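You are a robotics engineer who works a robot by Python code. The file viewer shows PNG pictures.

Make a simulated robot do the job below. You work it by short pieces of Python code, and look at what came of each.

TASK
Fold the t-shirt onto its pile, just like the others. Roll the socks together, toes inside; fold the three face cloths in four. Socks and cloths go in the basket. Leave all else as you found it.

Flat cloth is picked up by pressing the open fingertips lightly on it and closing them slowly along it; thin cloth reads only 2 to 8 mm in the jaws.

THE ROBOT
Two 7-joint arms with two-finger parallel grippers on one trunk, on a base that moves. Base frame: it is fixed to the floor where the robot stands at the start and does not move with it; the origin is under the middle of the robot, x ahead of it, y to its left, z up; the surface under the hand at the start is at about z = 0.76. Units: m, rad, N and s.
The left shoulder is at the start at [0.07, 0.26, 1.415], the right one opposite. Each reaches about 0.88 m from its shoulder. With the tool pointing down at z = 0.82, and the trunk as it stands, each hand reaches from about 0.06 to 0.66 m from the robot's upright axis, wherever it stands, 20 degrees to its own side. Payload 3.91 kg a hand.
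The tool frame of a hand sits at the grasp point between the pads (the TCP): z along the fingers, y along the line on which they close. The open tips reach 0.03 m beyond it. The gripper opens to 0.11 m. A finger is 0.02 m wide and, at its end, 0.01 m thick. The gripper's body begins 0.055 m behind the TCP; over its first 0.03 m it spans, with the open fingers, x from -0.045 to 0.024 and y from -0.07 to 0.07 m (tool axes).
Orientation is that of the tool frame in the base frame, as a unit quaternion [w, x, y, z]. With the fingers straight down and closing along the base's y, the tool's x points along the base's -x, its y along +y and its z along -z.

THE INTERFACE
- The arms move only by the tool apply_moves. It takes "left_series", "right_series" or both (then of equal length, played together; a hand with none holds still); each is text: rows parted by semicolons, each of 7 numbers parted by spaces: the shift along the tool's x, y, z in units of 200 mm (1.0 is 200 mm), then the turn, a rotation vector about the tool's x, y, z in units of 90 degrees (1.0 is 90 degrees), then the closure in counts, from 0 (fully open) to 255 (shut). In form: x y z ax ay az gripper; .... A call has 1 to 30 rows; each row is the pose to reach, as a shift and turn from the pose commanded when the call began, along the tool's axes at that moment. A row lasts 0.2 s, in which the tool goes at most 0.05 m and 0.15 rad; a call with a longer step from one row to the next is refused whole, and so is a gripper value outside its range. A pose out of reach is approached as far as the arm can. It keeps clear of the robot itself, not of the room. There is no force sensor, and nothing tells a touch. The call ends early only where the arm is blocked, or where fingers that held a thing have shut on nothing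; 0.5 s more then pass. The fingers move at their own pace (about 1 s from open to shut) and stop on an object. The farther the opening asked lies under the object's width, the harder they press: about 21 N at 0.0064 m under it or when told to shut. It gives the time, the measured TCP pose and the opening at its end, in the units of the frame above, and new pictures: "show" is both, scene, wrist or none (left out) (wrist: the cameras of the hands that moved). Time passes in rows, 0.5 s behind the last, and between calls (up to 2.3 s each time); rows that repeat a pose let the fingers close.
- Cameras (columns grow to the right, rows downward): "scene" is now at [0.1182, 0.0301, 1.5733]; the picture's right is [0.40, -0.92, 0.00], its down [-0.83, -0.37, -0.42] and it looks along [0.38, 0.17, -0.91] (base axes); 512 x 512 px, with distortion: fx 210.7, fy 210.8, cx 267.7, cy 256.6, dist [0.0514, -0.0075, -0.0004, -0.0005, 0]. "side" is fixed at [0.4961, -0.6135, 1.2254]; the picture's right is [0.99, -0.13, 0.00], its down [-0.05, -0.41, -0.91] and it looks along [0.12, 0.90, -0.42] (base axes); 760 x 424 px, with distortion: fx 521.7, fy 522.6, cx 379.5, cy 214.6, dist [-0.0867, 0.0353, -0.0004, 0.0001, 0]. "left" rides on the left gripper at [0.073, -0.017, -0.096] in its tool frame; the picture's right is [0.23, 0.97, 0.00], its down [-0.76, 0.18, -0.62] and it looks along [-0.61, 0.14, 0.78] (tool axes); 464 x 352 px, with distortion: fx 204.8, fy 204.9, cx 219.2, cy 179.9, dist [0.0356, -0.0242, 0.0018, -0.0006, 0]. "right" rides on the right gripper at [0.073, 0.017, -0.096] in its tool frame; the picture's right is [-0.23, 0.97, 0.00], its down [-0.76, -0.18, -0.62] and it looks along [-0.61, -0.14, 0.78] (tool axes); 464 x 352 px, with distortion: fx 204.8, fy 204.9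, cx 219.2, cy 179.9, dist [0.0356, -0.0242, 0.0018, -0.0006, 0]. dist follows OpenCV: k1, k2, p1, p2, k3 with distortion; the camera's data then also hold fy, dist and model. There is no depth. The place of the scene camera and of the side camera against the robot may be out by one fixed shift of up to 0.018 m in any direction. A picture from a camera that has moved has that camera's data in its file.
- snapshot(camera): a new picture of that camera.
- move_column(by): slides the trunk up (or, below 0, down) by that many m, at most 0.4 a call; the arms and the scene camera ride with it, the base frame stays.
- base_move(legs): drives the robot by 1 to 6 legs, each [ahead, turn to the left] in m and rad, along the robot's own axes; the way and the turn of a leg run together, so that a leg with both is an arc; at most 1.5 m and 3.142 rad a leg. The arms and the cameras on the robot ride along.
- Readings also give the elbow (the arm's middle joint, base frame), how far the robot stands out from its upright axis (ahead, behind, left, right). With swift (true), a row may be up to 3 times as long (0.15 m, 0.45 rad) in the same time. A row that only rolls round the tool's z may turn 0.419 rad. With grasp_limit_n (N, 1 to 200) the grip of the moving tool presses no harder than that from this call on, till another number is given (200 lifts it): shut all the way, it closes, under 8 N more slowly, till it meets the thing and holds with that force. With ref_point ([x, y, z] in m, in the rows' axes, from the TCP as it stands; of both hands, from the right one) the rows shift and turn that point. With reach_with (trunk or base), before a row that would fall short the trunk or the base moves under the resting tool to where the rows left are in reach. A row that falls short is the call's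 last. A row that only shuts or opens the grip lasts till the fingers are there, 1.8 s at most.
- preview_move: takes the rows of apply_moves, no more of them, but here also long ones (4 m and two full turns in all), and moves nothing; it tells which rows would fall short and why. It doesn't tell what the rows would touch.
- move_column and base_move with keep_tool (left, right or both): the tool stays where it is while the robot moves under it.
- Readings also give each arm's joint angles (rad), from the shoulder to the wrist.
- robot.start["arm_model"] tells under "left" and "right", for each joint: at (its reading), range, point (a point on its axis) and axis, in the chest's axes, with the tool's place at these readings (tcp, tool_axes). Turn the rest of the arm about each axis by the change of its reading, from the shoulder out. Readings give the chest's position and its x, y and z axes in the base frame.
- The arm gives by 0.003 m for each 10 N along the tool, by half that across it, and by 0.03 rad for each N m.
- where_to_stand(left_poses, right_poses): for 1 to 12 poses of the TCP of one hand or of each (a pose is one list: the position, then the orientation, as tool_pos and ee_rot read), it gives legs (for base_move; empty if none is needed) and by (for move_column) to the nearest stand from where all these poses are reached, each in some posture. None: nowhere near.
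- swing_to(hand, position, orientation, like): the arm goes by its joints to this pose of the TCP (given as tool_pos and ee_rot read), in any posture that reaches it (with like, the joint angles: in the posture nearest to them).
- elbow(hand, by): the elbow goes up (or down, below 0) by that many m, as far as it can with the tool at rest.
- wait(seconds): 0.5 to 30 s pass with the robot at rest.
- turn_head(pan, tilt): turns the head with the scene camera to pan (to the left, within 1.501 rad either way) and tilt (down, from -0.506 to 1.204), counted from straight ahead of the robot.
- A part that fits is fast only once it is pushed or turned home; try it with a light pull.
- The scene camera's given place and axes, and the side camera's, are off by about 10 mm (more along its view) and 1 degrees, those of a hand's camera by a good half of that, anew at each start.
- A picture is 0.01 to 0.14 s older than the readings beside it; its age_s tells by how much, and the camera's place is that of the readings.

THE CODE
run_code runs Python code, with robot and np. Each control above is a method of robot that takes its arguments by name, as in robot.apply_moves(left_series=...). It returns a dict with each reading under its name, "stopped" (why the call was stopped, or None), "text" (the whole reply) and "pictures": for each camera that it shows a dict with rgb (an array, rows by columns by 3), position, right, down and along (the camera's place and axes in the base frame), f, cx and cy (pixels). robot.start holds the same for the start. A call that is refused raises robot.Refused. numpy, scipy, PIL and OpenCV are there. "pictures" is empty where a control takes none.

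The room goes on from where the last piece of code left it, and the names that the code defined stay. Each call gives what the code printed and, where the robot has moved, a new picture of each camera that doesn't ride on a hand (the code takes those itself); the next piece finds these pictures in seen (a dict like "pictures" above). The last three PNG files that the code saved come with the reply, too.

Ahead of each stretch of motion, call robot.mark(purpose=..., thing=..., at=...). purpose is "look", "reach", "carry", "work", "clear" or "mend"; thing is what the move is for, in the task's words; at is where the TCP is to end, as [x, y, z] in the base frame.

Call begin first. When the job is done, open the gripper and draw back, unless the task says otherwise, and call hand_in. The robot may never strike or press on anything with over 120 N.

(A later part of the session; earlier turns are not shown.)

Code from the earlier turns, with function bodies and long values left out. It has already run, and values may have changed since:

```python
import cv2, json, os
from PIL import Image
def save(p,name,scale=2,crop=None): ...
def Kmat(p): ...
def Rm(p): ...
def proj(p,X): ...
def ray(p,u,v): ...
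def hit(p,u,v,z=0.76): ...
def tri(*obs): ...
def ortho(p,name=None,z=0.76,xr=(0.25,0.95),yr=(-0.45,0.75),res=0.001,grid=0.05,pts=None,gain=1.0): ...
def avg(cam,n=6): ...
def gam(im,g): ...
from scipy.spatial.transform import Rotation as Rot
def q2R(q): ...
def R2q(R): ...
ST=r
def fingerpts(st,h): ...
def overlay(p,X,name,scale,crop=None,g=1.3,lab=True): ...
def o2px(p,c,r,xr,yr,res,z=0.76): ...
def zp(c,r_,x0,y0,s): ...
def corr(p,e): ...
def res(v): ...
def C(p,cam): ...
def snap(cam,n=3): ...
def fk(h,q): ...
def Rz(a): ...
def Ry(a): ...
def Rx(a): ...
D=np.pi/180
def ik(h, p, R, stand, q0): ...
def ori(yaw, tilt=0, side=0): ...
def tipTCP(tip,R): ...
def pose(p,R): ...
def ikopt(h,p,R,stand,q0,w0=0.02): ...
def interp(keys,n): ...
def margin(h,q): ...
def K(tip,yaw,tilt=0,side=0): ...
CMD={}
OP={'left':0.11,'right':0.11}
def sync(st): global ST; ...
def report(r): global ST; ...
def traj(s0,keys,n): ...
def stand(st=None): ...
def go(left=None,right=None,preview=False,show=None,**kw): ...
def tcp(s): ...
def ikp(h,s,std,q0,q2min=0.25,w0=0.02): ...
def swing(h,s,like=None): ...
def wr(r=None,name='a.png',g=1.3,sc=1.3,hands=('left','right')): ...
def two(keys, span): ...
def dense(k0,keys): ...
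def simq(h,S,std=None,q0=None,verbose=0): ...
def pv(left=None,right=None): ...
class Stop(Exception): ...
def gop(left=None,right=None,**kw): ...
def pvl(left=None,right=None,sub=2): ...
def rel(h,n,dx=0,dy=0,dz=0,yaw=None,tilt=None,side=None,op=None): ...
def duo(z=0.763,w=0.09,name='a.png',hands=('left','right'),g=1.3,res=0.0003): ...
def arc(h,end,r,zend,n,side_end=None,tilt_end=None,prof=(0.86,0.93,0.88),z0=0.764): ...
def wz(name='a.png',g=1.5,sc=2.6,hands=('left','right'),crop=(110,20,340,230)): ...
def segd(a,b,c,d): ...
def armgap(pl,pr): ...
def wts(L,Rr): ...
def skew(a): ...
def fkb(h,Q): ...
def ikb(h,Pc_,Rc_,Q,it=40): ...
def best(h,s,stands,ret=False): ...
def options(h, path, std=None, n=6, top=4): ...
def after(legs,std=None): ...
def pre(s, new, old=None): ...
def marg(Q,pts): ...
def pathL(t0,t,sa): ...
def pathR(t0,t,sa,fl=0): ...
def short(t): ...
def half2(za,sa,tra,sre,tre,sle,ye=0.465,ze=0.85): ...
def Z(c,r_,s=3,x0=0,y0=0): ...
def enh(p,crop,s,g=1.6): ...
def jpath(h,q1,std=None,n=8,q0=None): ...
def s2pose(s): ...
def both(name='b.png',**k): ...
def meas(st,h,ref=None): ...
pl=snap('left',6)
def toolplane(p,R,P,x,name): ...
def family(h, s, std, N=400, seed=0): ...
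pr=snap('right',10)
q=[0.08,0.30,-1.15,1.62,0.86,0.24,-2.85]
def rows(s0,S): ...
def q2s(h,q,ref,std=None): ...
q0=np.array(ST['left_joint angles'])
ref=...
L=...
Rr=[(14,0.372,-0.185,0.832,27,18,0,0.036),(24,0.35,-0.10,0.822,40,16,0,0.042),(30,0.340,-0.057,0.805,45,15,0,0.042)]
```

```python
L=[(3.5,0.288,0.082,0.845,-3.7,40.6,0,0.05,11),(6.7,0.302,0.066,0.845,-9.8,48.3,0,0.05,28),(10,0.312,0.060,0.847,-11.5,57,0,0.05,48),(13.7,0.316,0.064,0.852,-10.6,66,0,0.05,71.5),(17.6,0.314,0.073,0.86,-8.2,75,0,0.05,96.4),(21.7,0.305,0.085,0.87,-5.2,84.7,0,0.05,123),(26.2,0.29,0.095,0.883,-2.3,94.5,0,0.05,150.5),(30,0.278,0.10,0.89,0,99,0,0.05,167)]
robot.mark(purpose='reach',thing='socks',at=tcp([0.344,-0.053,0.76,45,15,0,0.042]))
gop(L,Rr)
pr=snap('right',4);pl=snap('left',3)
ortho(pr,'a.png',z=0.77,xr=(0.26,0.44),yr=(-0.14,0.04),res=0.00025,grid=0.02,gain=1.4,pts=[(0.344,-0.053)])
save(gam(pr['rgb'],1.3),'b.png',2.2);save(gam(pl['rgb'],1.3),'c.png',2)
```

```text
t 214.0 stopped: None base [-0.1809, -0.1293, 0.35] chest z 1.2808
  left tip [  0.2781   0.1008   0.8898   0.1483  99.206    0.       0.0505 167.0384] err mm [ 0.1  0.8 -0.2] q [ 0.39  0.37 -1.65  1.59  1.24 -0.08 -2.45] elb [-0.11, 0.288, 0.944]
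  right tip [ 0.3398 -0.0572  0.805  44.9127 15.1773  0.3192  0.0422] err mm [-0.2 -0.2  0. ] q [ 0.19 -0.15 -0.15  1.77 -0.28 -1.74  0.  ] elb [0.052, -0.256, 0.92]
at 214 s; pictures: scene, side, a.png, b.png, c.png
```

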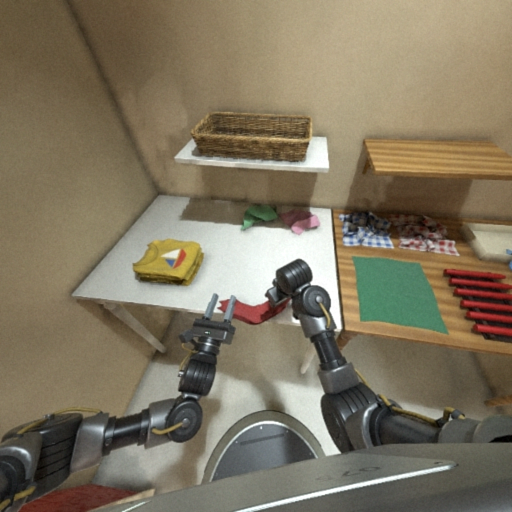

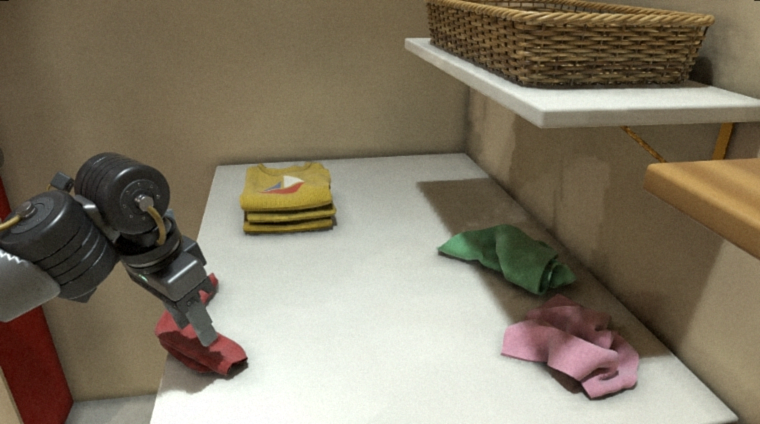

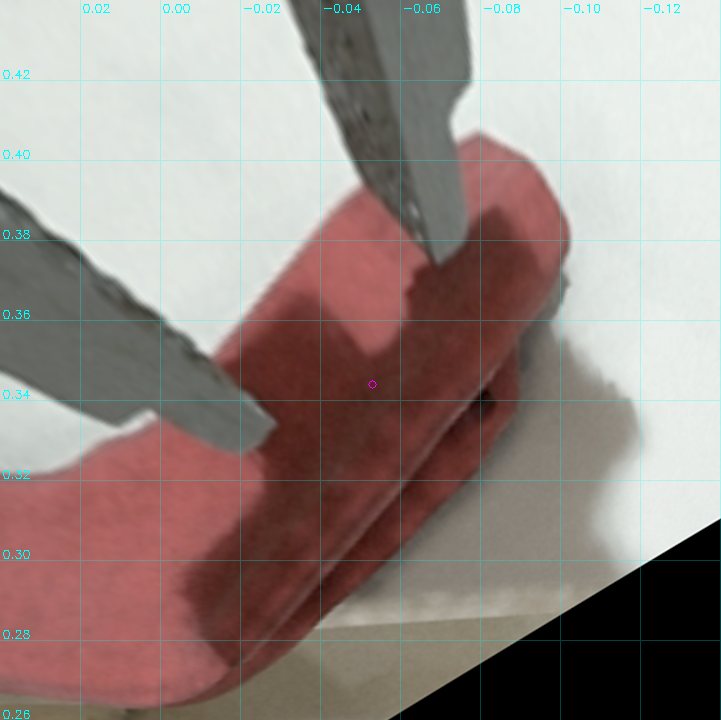

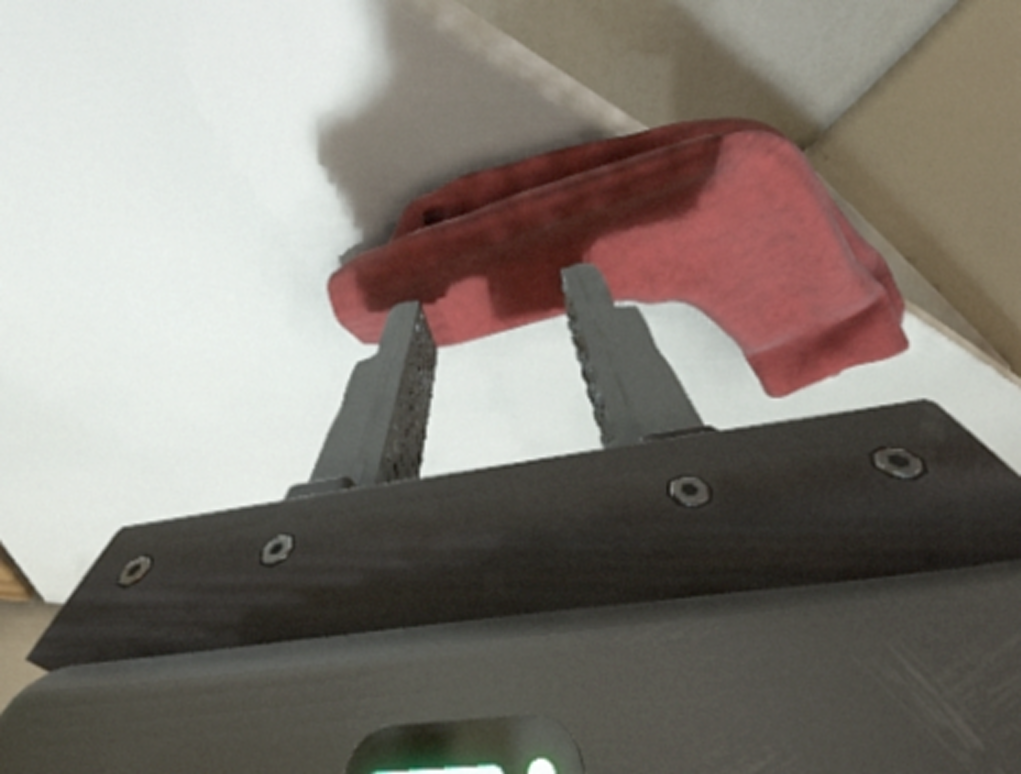

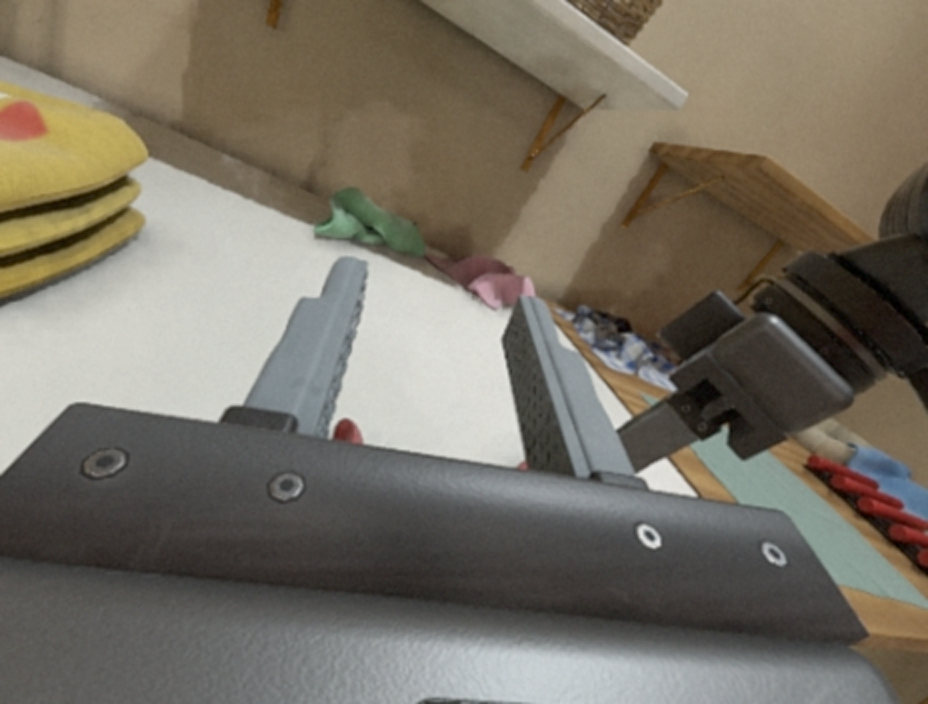

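```python
robot.mark(purpose='reach',thing='socks',at=tcp([0.336,-0.049,0.763,45,15,0,0.042]))
Rr=[(3,0.336,-0.049,0.775,45,15,0,0.042),(5,0.336,-0.049,0.7632,45,15,0,0.042),(6,0.336,-0.049,0.7628,45,15,0,0.042),(11,0.336,-0.049,0.7632,45,15,0,0.0),(13,0.336,-0.049,0.7636,45,15,0,0.0)]
L=[(6,0.262,0.11,0.895,0,101,0,0.055,180)]
r=gop(L,Rr)
pr=snap('right',4);save(gam(pr['rgb'],1.5),'a.png',4,(120,30,400,210))
save(gam(snap('side',4)['rgb'],1.3),'b.png',6,(130,260,280,400))
```

```text
t 218.1 stopped: None base [-0.1809, -0.1294, 0.35] chest z 1.2809
  left tip [  0.2616   0.1103   0.8949  -0.196  101.0337   0.       0.0535 180.3445] err mm [-0.4  0.3 -0.1] q [ 0.34  0.41 -1.59  1.63  1.22 -0.   -2.7 ] elb [-0.132, 0.294, 0.942]
  right tip [ 0.336  -0.0488  0.7671 45.122  15.2652 -0.1177  0.0063] err mm [0.  0.2 3.5] q [ 0.18 -0.11 -0.22  1.67 -0.27 -1.61  0.06] elb [0.054, -0.271, 0.917]
at 218 s; pictures: scene, side, a.png, b.png
```

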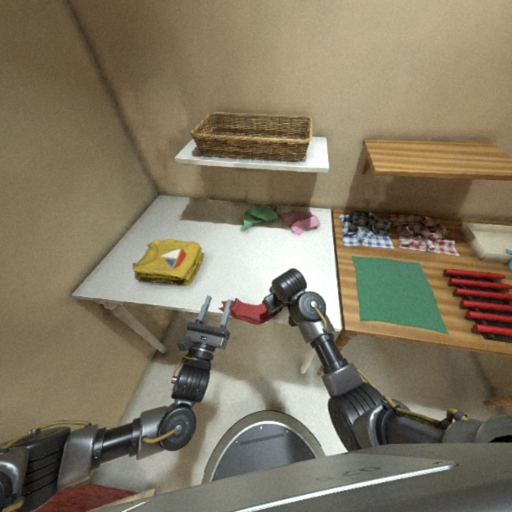

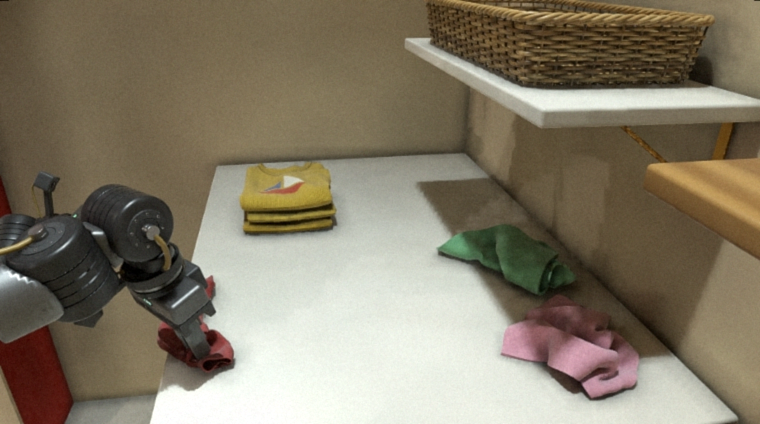

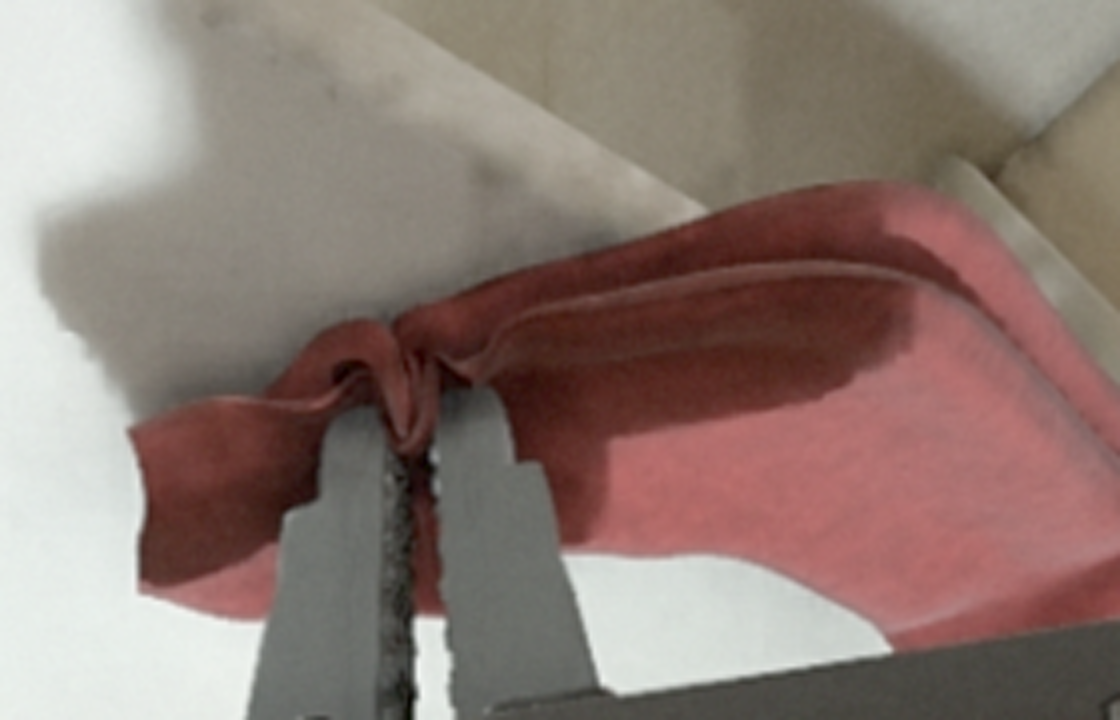

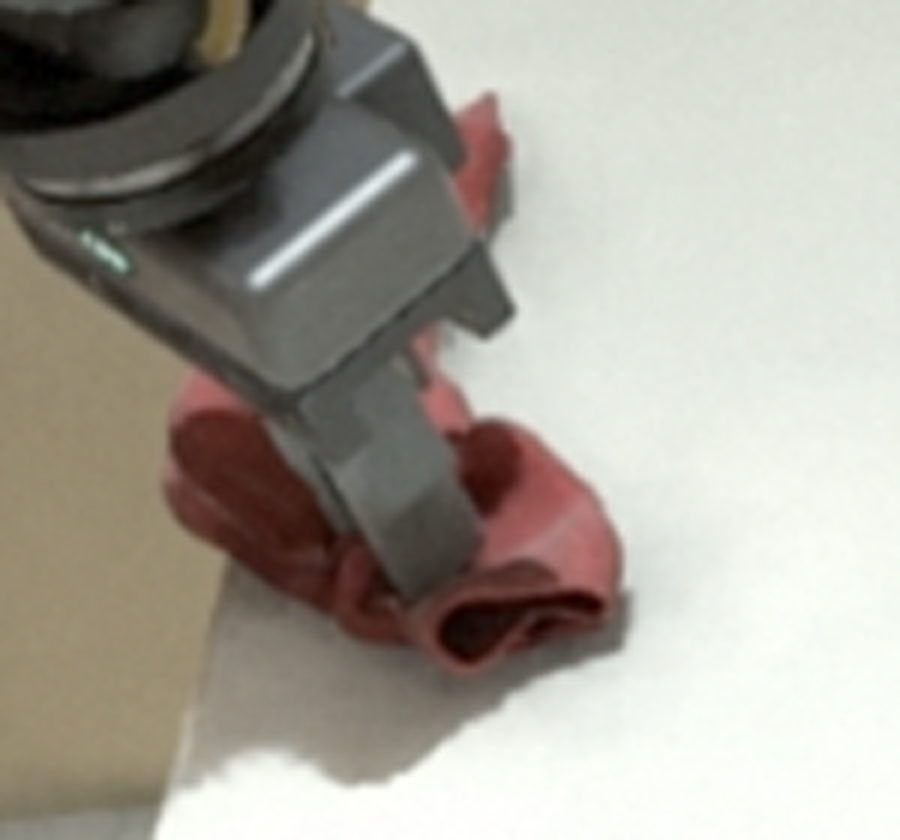

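```python
robot.mark(purpose='work',thing='socks',at=tcp([0.37,0.07,1.12,0,20,62,0]))
Rr=[(3,0.338,-0.046,0.79,43,15,3,0),(9,0.36,-0.015,0.89,27,17,22,0)]
print(pvl(None,Rr+[(22,0.375,0.06,1.12,0,20,62,0)]))
r=gop(None,Rr)
pr=snap('right',3);save(gam(pr['rgb'],1.5),'a.png',2.2)
save(gam(snap('left',3)['rgb'],1.3),'b.png',2.2)
```

```text
right hand would fall short: row 3.. (row 3: the arm would meet the robot's body; short by 0.009 m and 0.035 rad; another posture of the arm reaches the last pose)
Traceback (most recent call last):
  File "code110", line 4, in <module>
    r=gop(None,Rr)
  File "code24", line 13, in gop
    if t!='every row is in reach': raise Stop(t)
                                   ^^^^^^^^^^^^^
Stop: right hand would fall short: row 6.. (row 6: the arm would meet the robot's body; short by 0.021 m and 0.07 rad; another posture of the arm reaches the last pose)
at 218 s; pictures: scene, side
```

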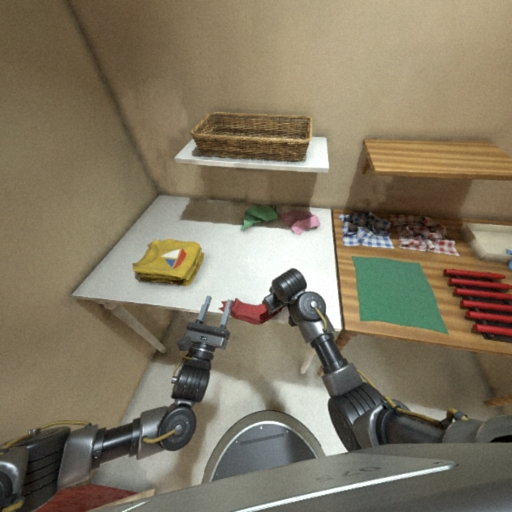

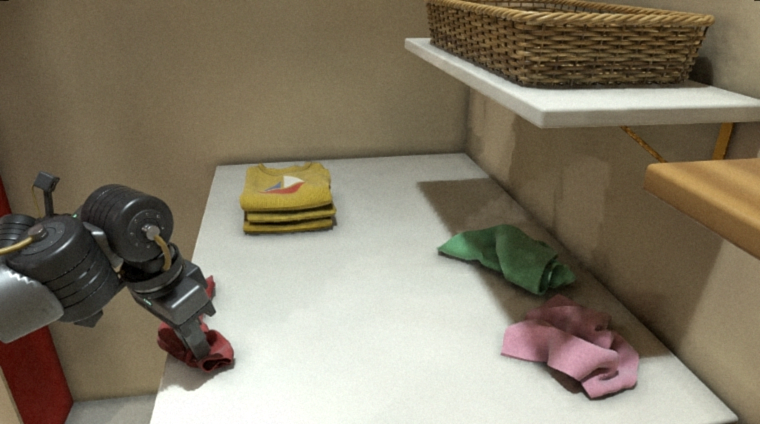

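```python
def to8(s,ref=None):
    p,R=s2pose(np.array(s,float));st={'h_ee_rot':R2q(R),'h_tool_pos':p,'h_opening':s[6]}
    return meas(st,'h',np.array(ref if ref is not None else [0,0,0,s[3],0,0,0,0],float))
def to7(s,ref=None):
    p,R=s2pose(np.array(s,float));st={'h_ee_rot':R2q(R),'h_tool_pos':p,'h_opening':s[6]}
    return meas(st,'h',np.array(ref if ref is not None else [0,0,0,s[3],0,0,0],float))
print(np.round(to8([0.375,0.06,1.12,0,20,62,0]),2),np.round(to8([0.375,0.06,1.12,5,25,62,0]),2))
CMD['right']=np.r_[CMD['right'][:7],0.0]
for Rr in ([(3,0.338,-0.046,0.79,47,19,0,0,4),(9,0.36,-0.015,0.89,56,38,0,0,32),(22,0.375,0.06,1.12,78,65,0,0,77)],
           [(3,0.338,-0.046,0.79,47,21,0,0,4),(9,0.36,-0.015,0.88,52,44,0,0,30),(22,0.375,0.06,1.12,75,72,0,0,77)]):
    print(pv(None,Rr));S=traj(CMD['right'],Rr,22);simq('right',S,verbose=3)
    for s in S[2::4]:
        R=s2pose(s)[1];rd=R@np.array([-np.cos(15*D),0,np.sin(15*D)]);print('   ridge yaw %.0f pitch %.0f'%(np.arctan2(rd[1],rd[0])/D,np.arcsin(rd[2])/D))
```

```text
[ 0.38  0.06  1.12 79.69 63.82  0.    0.   67.6 ] [ 0.38  0.06  1.12 82.34 64.82  0.    0.   62.16]
right hand would fall short: row 8.. (row 8: the arm would meet the robot's body; short by 0.007 m and 0.035 rad; another posture of the arm reaches the last pose)
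r 3 [ 0.16 -0.14 -0.18  1.75 -0.27 -1.62  0.05] 0.0 elb [ 0.04 -0.27  0.92] wr [ 0.29 -0.1   1.  ]
r 6 [ 0.14 -0.23 -0.08  1.87 -0.23 -1.59  0.04] 0.0 elb [ 0.02 -0.24  0.92] wr [ 0.28 -0.11  1.03]
r 9 [ 0.15 -0.38 -0.04  1.96  0.23 -1.58 -0.3 ] 0.0 elb [ 0.01 -0.19  0.94] wr [ 0.28 -0.13  1.06]
r 12 [ 0.27 -0.38 -0.15  2.01  0.86 -1.69 -0.62] 0.0 elb [ 0.04 -0.17  0.95] wr [ 0.29 -0.14  1.1 ]
r 15 [ 0.41 -0.38 -0.15  2.03  1.05 -1.84 -0.57] 0.0 elb [ 0.08 -0.16  0.97] wr [ 0.3  -0.14  1.15]
r 18 [ 0.54 -0.38 -0.14  2.01  1.16 -1.98 -0.47] 0.0 elb [ 0.12 -0.14  1.  ] wr [ 0.32 -0.14  1.18]
r 21 [ 0.61 -0.38 -0.19  1.99  1.26 -1.99 -0.39] 0.018 elb [ 0.14 -0.14  1.01] wr [ 0.32 -0.13  1.21]
r 22 [ 0.62 -0.38 -0.2   1.99  1.27 -1.99 -0.37] 0.021 elb [ 0.14 -0.13  1.01] wr [ 0.32 -0.12  1.21]
   ridge yaw 43 pitch 4
   ridge yaw 31 pitch 14
   ridge yaw 18 pitch 18
   ridge yaw 10 pitch 15
   ridge yaw 7 pitch 8
right hand would fall short: row 5.. (row 5: the arm would meet the robot's body; short by 0.011 m and 0.07 rad; another posture of the arm reaches the last pose)
r 3 [ 0.14 -0.13 -0.18  1.77 -0.27 -1.58  0.05] 0.0 elb [ 0.04 -0.27  0.91] wr [ 0.28 -0.1   1.  ]
r 6 [ 0.09 -0.23 -0.07  1.89 -0.25 -1.48  0.04] 0.0 elb [ 0.01 -0.24  0.92] wr [ 0.27 -0.12  1.02]
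r 9 [ 0.16 -0.38  0.27  1.94 -1.03 -1.38  0.69] 0.0 elb [ 0.01 -0.2   0.94] wr [ 0.27 -0.14  1.04]
r 12 [ 0.3  -0.08  0.03  1.98 -1.44 -1.13  1.68] 0.0 elb [ 0.1  -0.27  0.93] wr [ 0.27 -0.14  1.07]
r 15 [ 0.44  0.04 -0.09  2.03 -1.45 -0.93  2.1 ] 0.0 elb [ 0.16 -0.3   0.95] wr [ 0.28 -0.15  1.11]
r 18 [ 0.56  0.09 -0.11  2.03 -1.44 -0.76  2.36] 0.0 elb [ 0.2  -0.3   0.98] wr [ 0.3  -0.15  1.16]
r 21 [ 0.65  0.09 -0.11  2.   -1.45 -0.65  2.51] 0.0 elb [ 0.22 -0.29  1.  ] wr [ 0.32 -0.14  1.18]
r 22 [ 0.66  0.1  -0.12  1.99 -1.45 -0.64  2.54] 0.0 elb [ 0.23 -0.29  1.  ] wr [ 0.32 -0.14  1.19]
   ridge yaw 43 pitch 6
   ridge yaw 29 pitch 19
   ridge yaw 14 pitch 24
   ridge yaw 4 pitch 20
   ridge yaw 2 pitch 11
at 218 s; pictures: scene, side
```

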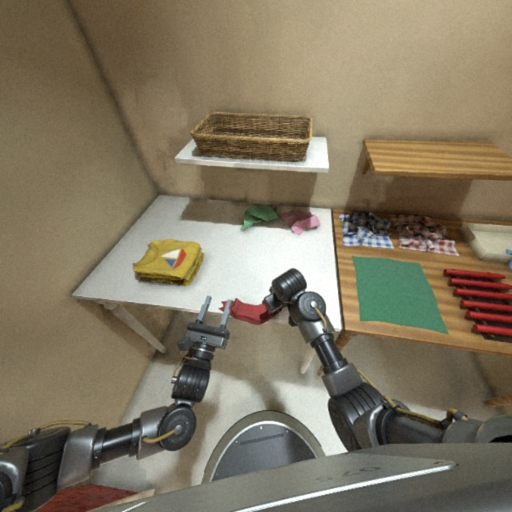

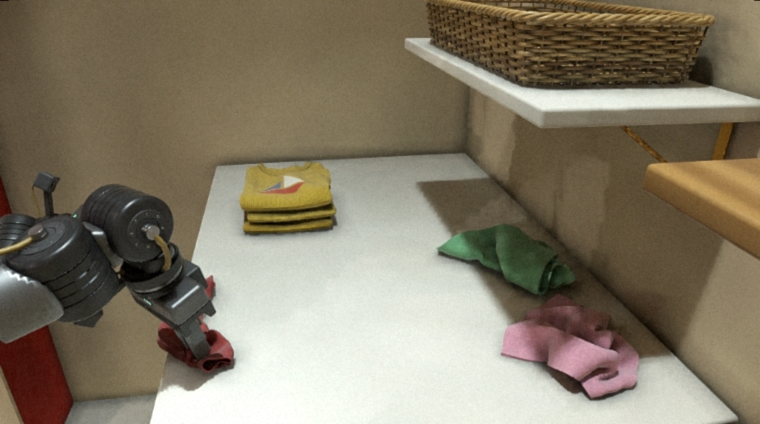

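```python
import re
def pvS(left=None,right=None):
    a={}
    for h,S in(('left',left),('right',right)):
        if S is None: continue
        a[h+'_series'],mx=rows(CMD[h],S)
        if mx[0]>0.05 or mx[1]>0.15: return 'step too long %s %s'%(h,np.round(mx,3))
    return re.sub(r'row (\d+)(, \d+)+',r'row \1..',robot.preview_move(**a)['text']).replace('; with reach_with the robot looks for a place from which the rows are in reach','')
def goS(left=None,right=None,**kw):
    t=pvS(left,right)
    if t!='every row is in reach': raise Stop(t)
    a={h+'_series':rows(CMD[h],S)[0] for h,S in(('left',left),('right',right)) if S is not None}
    r=robot.apply_moves(**a,**kw)
    for h,S in(('left',left),('right',right)):
        if S is not None: CMD[h]=np.array(S[-1]).copy();OP[h]=S[-1][6]
    report(r)
    if r['stopped']: print(r['text']);sync(r);raise Stop(r['stopped'])
    return r
def jtraj(h,keys,n,op=None):
    # keys: (row,q); rows that follow a joint path, starting exactly at the commanded pose
    q0=np.array(ST[h+'_joint angles']);Q=traj(q0,[(k[0],*k[1]) for k in keys],n)
    ref=CMD[h].copy();s0=q2s(h,q0,ref);d=ref-s0;S=[]
    for i,q in enumerate(Q):
        ref=q2s(h,q,ref);s=ref+d*(1-(i+1)/n);s[6]=CMD[h][6] if op is None else CMD[h][6]+(op-CMD[h][6])*(i+1)/n;S.append(s)
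    return np.array(S)
def ridge(s,t=15):
    R=s2pose(s)[1];rd=R@np.array([-np.cos(t*D),0,np.sin(t*D)]);return np.round([np.arctan2(rd[1],rd[0])/D,np.arcsin(rd[2])/D])
top=[0.375,0.06,1.12,66,72,0,0,62]
qt,e,pts=ikp('right',top,stand(),[0.7,0.15,-0.3,2.0,-1.0,-0.7,2.0],q2min=0.15);print(np.round(qt,2),e,ridge(top))
S=jtraj('right',[(22,qt)],22)
for s in S[1::2]: print(np.round(s,3),ridge(s))
print(pvS(None,S))
```

```text
[ 0.7   0.27 -0.42  2.1  -1.12 -0.79  2.4 ] 2.7793665461268434e-07 [ 0. 21.]
[ 0.357 -0.042  0.784 40.159 19.734  0.     0.    -1.049] [41.  5.]
[ 0.385 -0.03   0.817 37.305 26.906  0.     0.     1.566] [36. 12.]
[ 0.412 -0.014  0.861 37.042 35.611  0.     0.     7.641] [29. 20.]
[ 0.432  0.004  0.912 38.879 44.833  0.     0.    15.851] [21. 28.]
[ 0.442  0.022  0.965 42.294 53.569  0.     0.    24.936] [13. 33.]
[ 0.44   0.037  1.015 46.807 60.959  0.     0.    33.942] [ 6. 35.]
[ 0.428  0.05   1.055 51.879 66.432  0.     0.    42.24 ] [ 1. 34.]
[ 0.412  0.057  1.085 56.88  69.839  0.     0.    49.465] [-1. 30.]
[ 0.395  0.06   1.104 61.194 71.482  0.     0.    55.371] [-1. 26.]
[ 0.382  0.061  1.115 64.339 71.974  0.     0.    59.676] [-0. 23.]
[ 0.375  0.06   1.12  66.    72.     0.     0.    62.   ] [ 0. 21.]
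every row is in reach
at 218 s; pictures: scene, side
```

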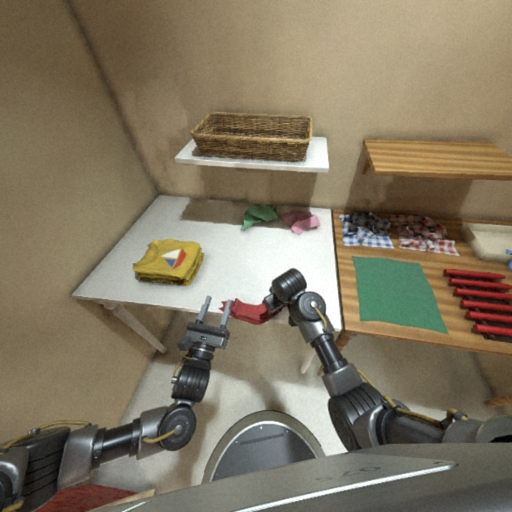

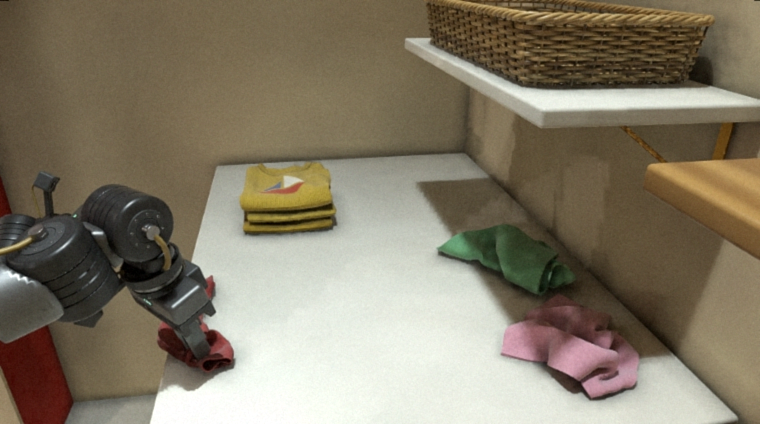

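```python
top=[0.385,0.055,1.115,73,72,0,0,71]
qt,e,pts=ikp('right',top,stand(),qt,q2min=0.15);print(np.round(qt,2),e,ridge(top))
S=jtraj('right',[(20,qt)],20)
robot.mark(purpose='work',thing='socks',at=tcp(top))
r=goS(None,S)
pd_=snap('side',4);pl=snap('left',3)
save(gam(pd_['rgb'],1.3),'a.png',3,(60,0,400,330))
save(gam(pl['rgb'],1.3),'b.png',2.2)
```

```text
[ 0.71  0.32 -0.4   2.01 -1.12 -0.58  2.47] 6.215849060261648e-08 [ 4. 13.]
t 223.7 stopped: None base [-0.1809, -0.1293, 0.35] chest z 1.2803
  left tip [  0.2624   0.1103   0.8945  -0.0317 101.0342   0.       0.0535 180.3286] err mm [ 0.4  0.3 -0.5] q [ 0.34  0.41 -1.59  1.63  1.22 -0.   -2.71] elb [-0.132, 0.295, 0.941]
  right tip [ 0.3842  0.0535  1.1151 73.1916 72.3986  0.      0.0057 70.92  ] err mm [-0.8 -1.5  0.1] q [ 0.66  0.22 -0.25  2.01 -1.26 -0.61  2.44] elb [0.242, -0.333, 1.007]
at 225 s; pictures: scene, side, a.png, b.png
```

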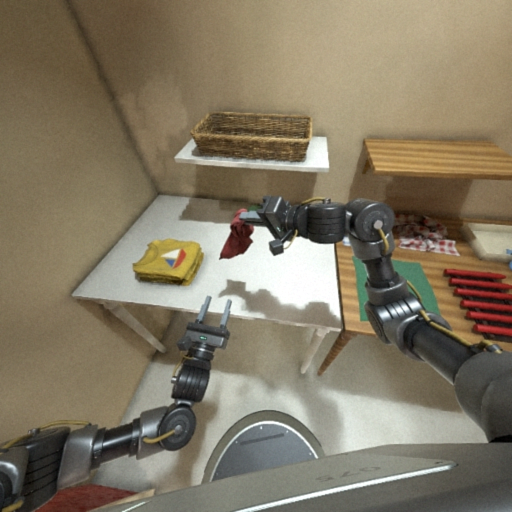

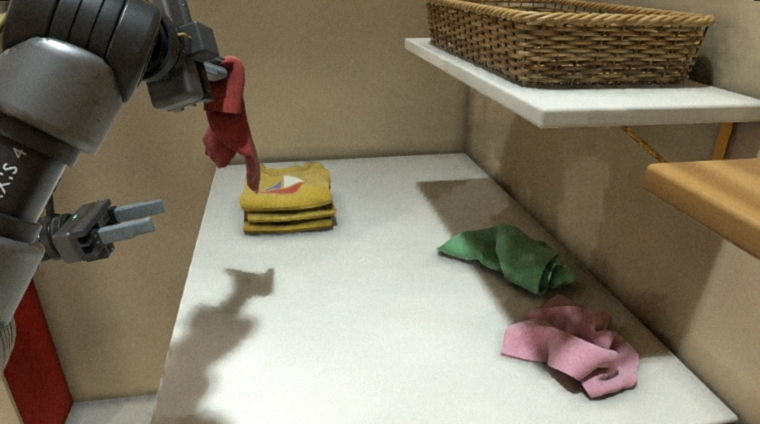

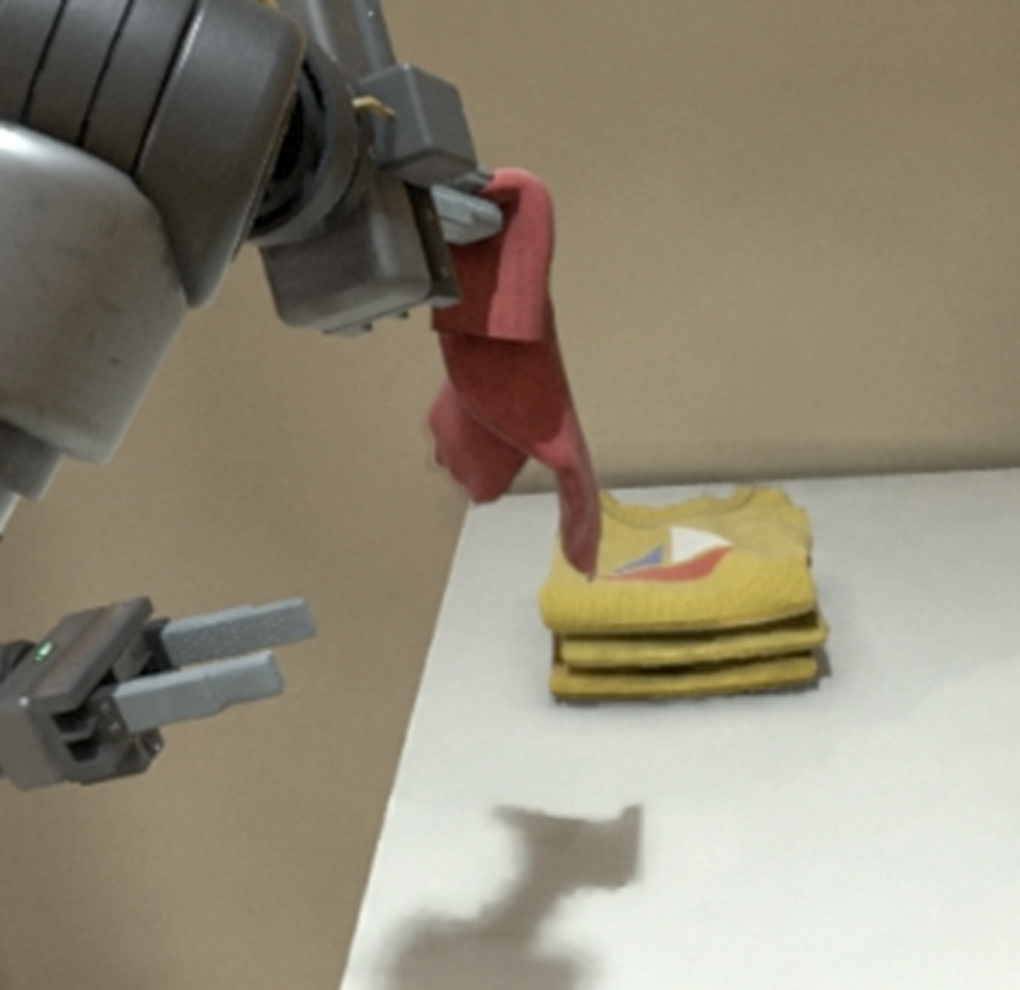

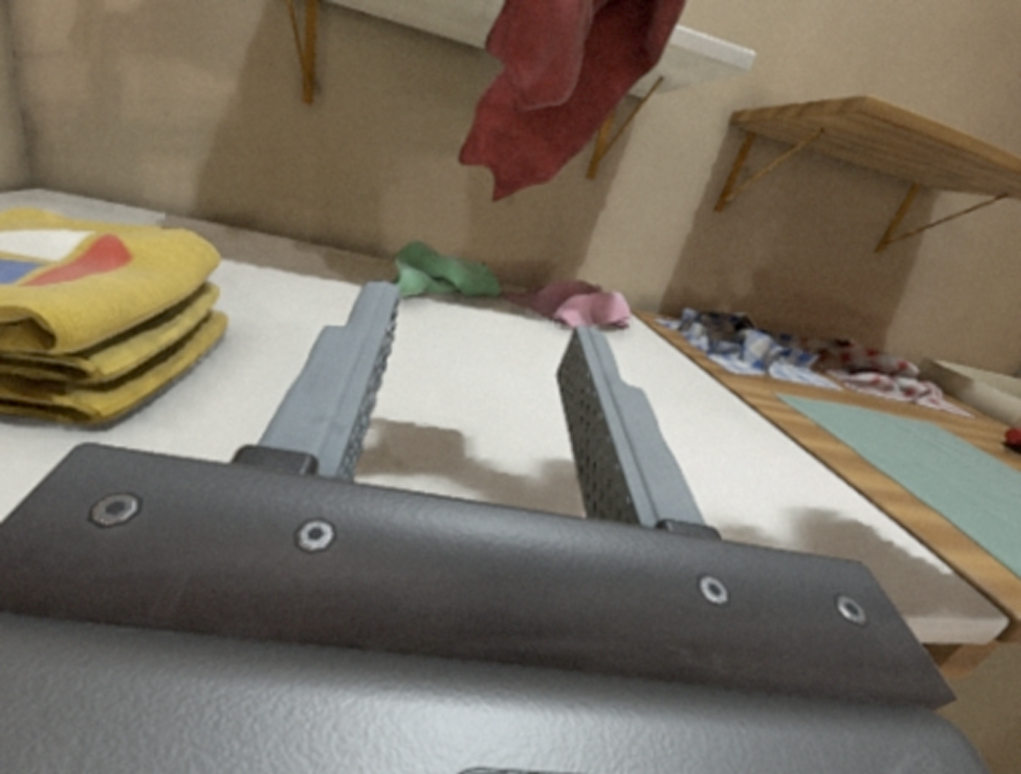

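```python
pd_=snap('side',6);pl=snap('left',5);pr=snap('right',5);ps=snap('scene',6)
save(gam(pd_['rgb'],1.6),'a.png',6,(180,45,290,205))
Image.fromarray(np.hstack([overlay(ps,None,None,10,(205,195,270,270),1.8),cv2.resize(overlay(pl,None,None,6,(190,0,330,110),1.8),(955,750))])).save('b.png')
save(gam(pr['rgb'],1.6),'c.png',2.4)
```

```text
at 225 s; pictures: a.png, b.png, c.png
```

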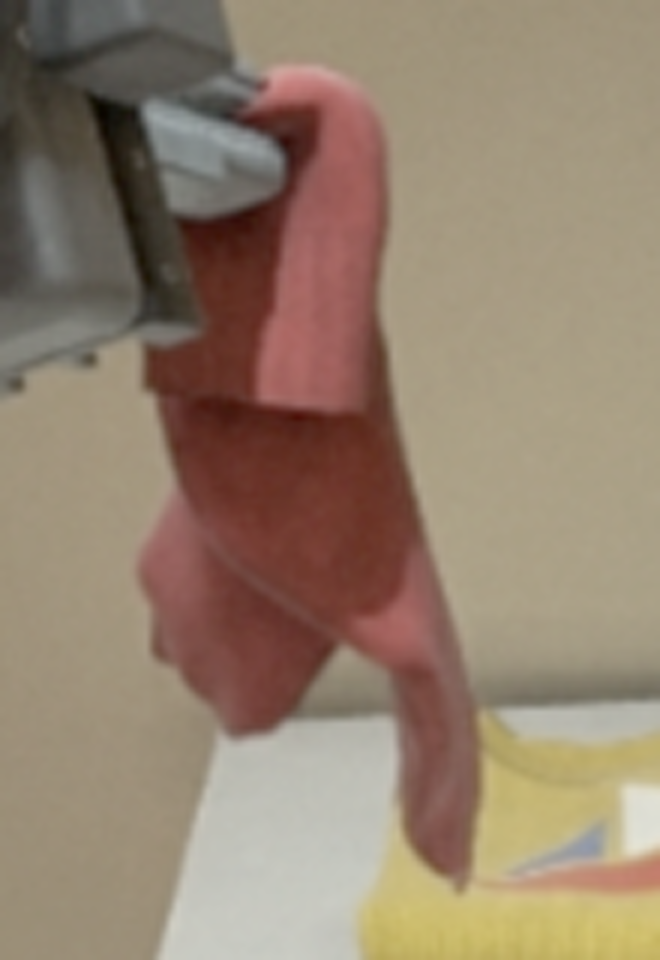

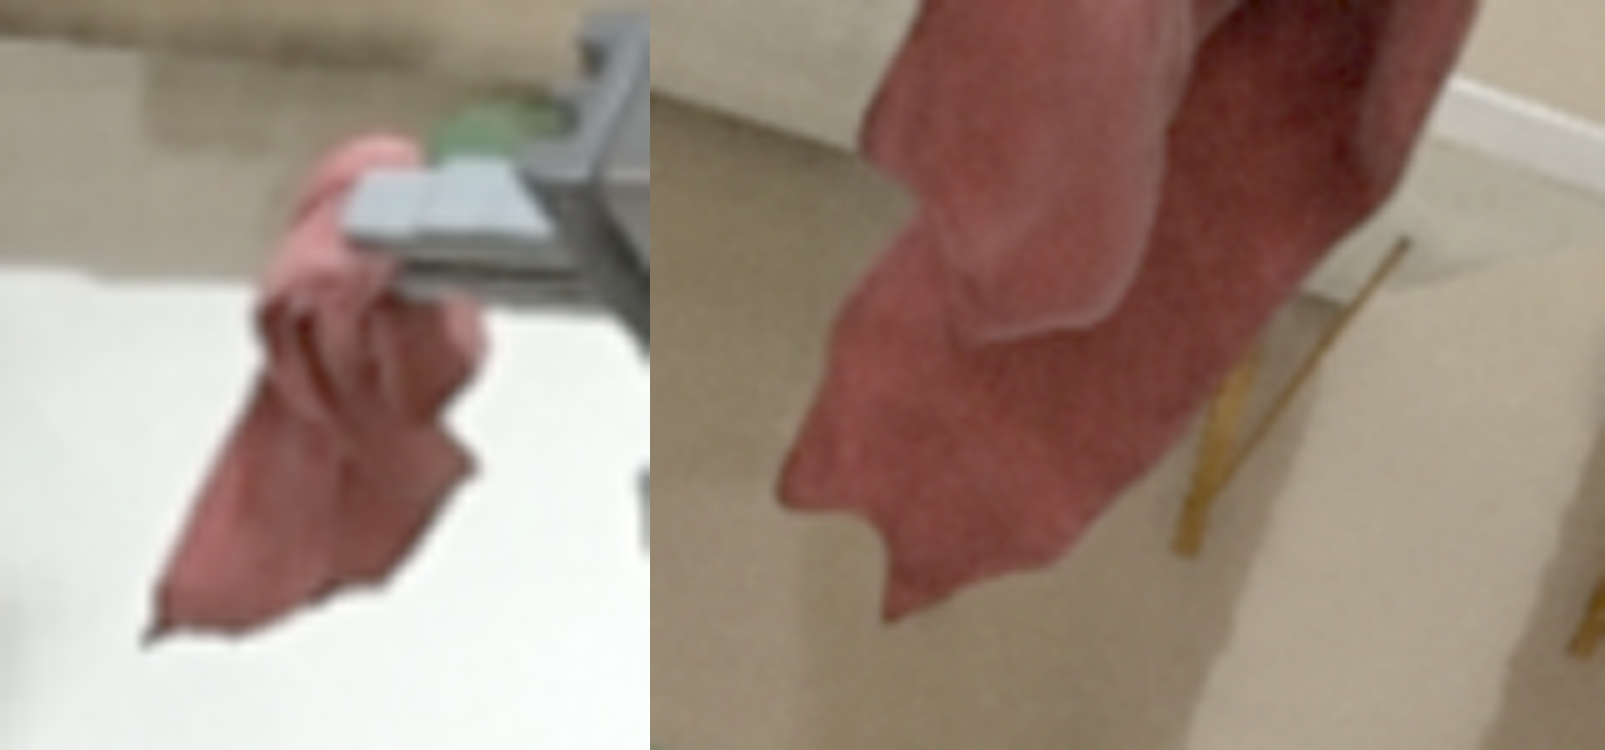

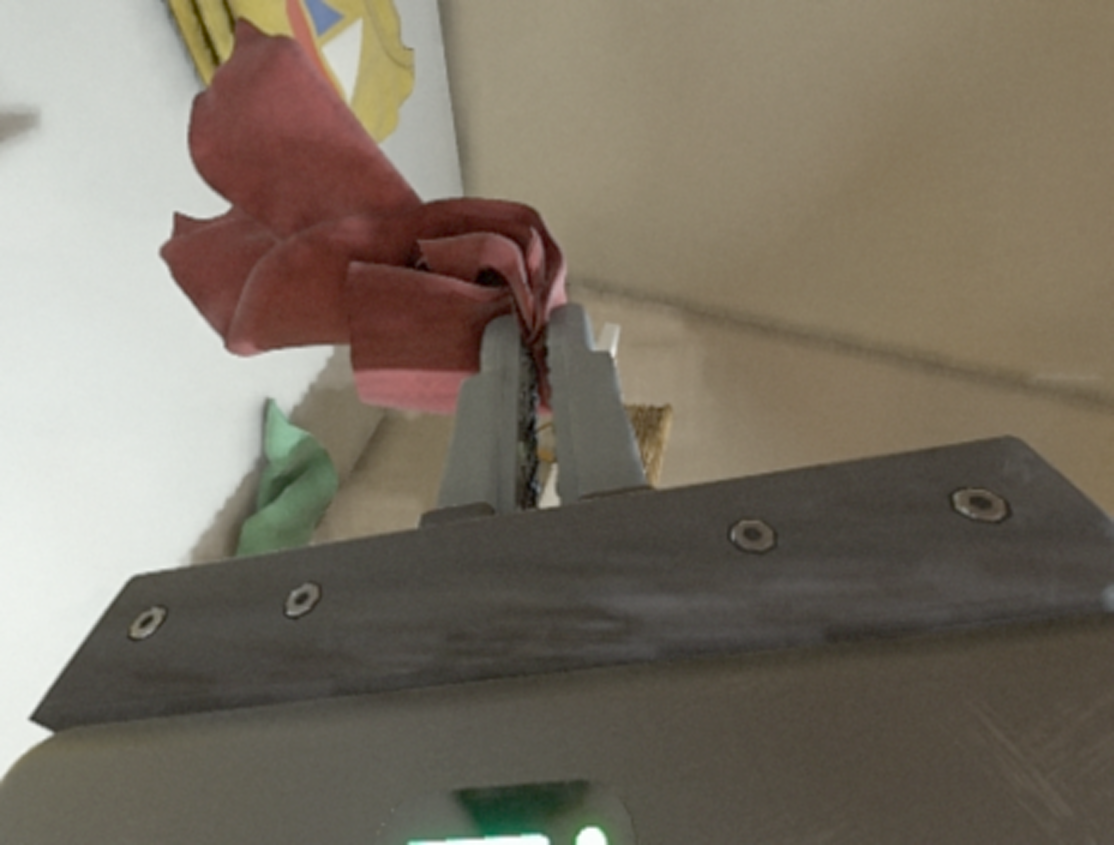

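```python
print('lower spike A',tri((pd_,256.7,193),(pl,225.2,90.9),(pr,67.9,105)))
print('lower spike B',tri((pl,209.1,72.6),(pr,72.9,88.8)))
print('upper spike',tri((pd_,205.8,154),(pr,101,8.3),(ps,219.5,259.2)))
print('upper low',tri((pd_,219.7,168),(pr,80,50)))
print('lower heel',tri((pd_,245.5,156),(pr,96,146)))
print('upper cuff corner',tri((pd_,204.5,110),(pr,146,110)))
for p in (pl,pr,ps): print(p['position'])
save(gam(ps['rgb'],1.5),'a.png',8,(195,180,320,320))
```

```text
lower spike A (array([0.4181, 0.096 , 0.9249]), [array([3.6, 2.7]), array([ 4.4, -1.7]), array([ 2.4, -6.7])])
lower spike B (array([0.4127, 0.1155, 0.9309]), [array([6.8, 8.2]), array([11.6, -3.5])])
upper spike (array([0.3424, 0.1275, 0.9816]), [array([ 0.1, -0.2]), array([0.2, 0.4]), array([0. , 0.2])])
upper low (array([0.365 , 0.0997, 0.969 ]), [array([ 0.1, -0.1]), array([-0.2, -0.1])])
lower heel (array([0.4111, 0.0398, 1.0052]), [array([ 0.1, -0.2]), array([-0.3, -0.1])])
upper cuff corner (array([0.3653, 0.0454, 1.065 ]), [array([-0.2,  0.4]), array([1. , 0.4])])
[0.1284 0.1263 0.9397]
[ 0.2849 -0.0455  1.1432]
[-0.0288 -0.0958  1.4631]
at 225 s; pictures: a.png
```

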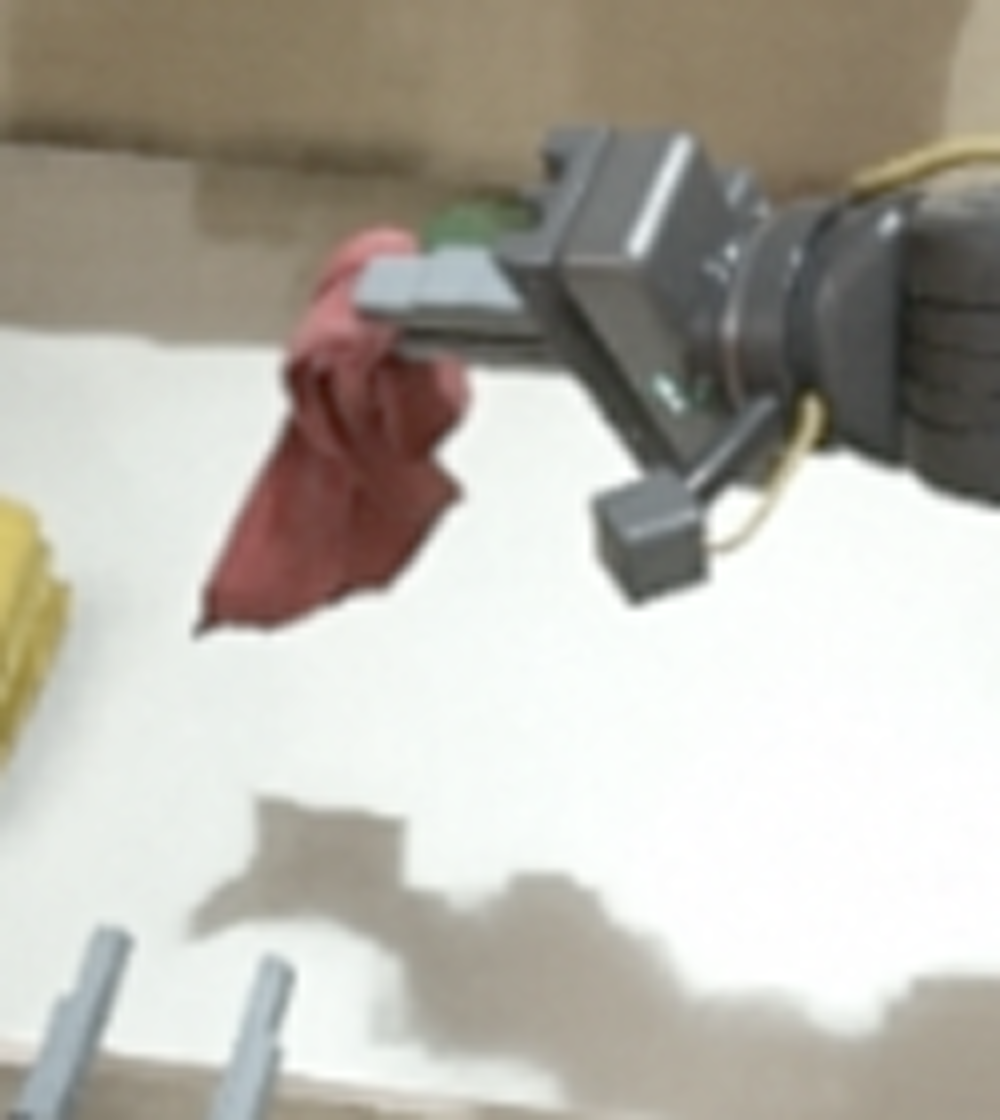

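```python
Rr=[(7,0.385,0.055,1.12,78,74,0,0,106)]
print(ridge(traj(CMD['right'],Rr,7)[-1]))
robot.mark(purpose='work',thing='socks',at=tcp([0.385,0.055,1.12,78,74,0,0]))
r=gop(None,Rr)
def hangview():
    global pd_,pl,pr,ps
    pd_=snap('side',5);pl=snap('left',4);pr=snap('right',4);ps=snap('scene',5)
    Image.fromarray(np.hstack([overlay(pd_,None,None,5,(160,40,290,210),1.6),overlay(ps,None,None,8.5,(205,185,300,285),1.8)])).save('a.png')
    Image.fromarray(np.hstack([overlay(pl,None,None,1.8,None,1.6),overlay(pr,None,None,1.8,None,1.6)])).save('b.png')
hangview()
```

```text
[ -1. -19.]
t 226.6 stopped: None base [-0.1809, -0.1293, 0.35] chest z 1.2809
  left tip [  0.2623   0.1105   0.8946  -0.0317 101.0342   0.       0.0535 180.3286] err mm [ 0.3  0.5 -0.4] q [ 0.34  0.41 -1.59  1.63  1.22 -0.   -2.7 ] elb [-0.132, 0.294, 0.942]
  right tip [  0.3839   0.0538   1.1201  78.0868  73.9732   0.       0.0056 105.9156] err mm [-1.1 -1.2  0.1] q [ 0.68  0.24 -0.24  1.96 -1.25 -0.48  2.99] elb [0.246, -0.34, 1.012]
at 229 s; pictures: scene, side, a.png, b.png
```

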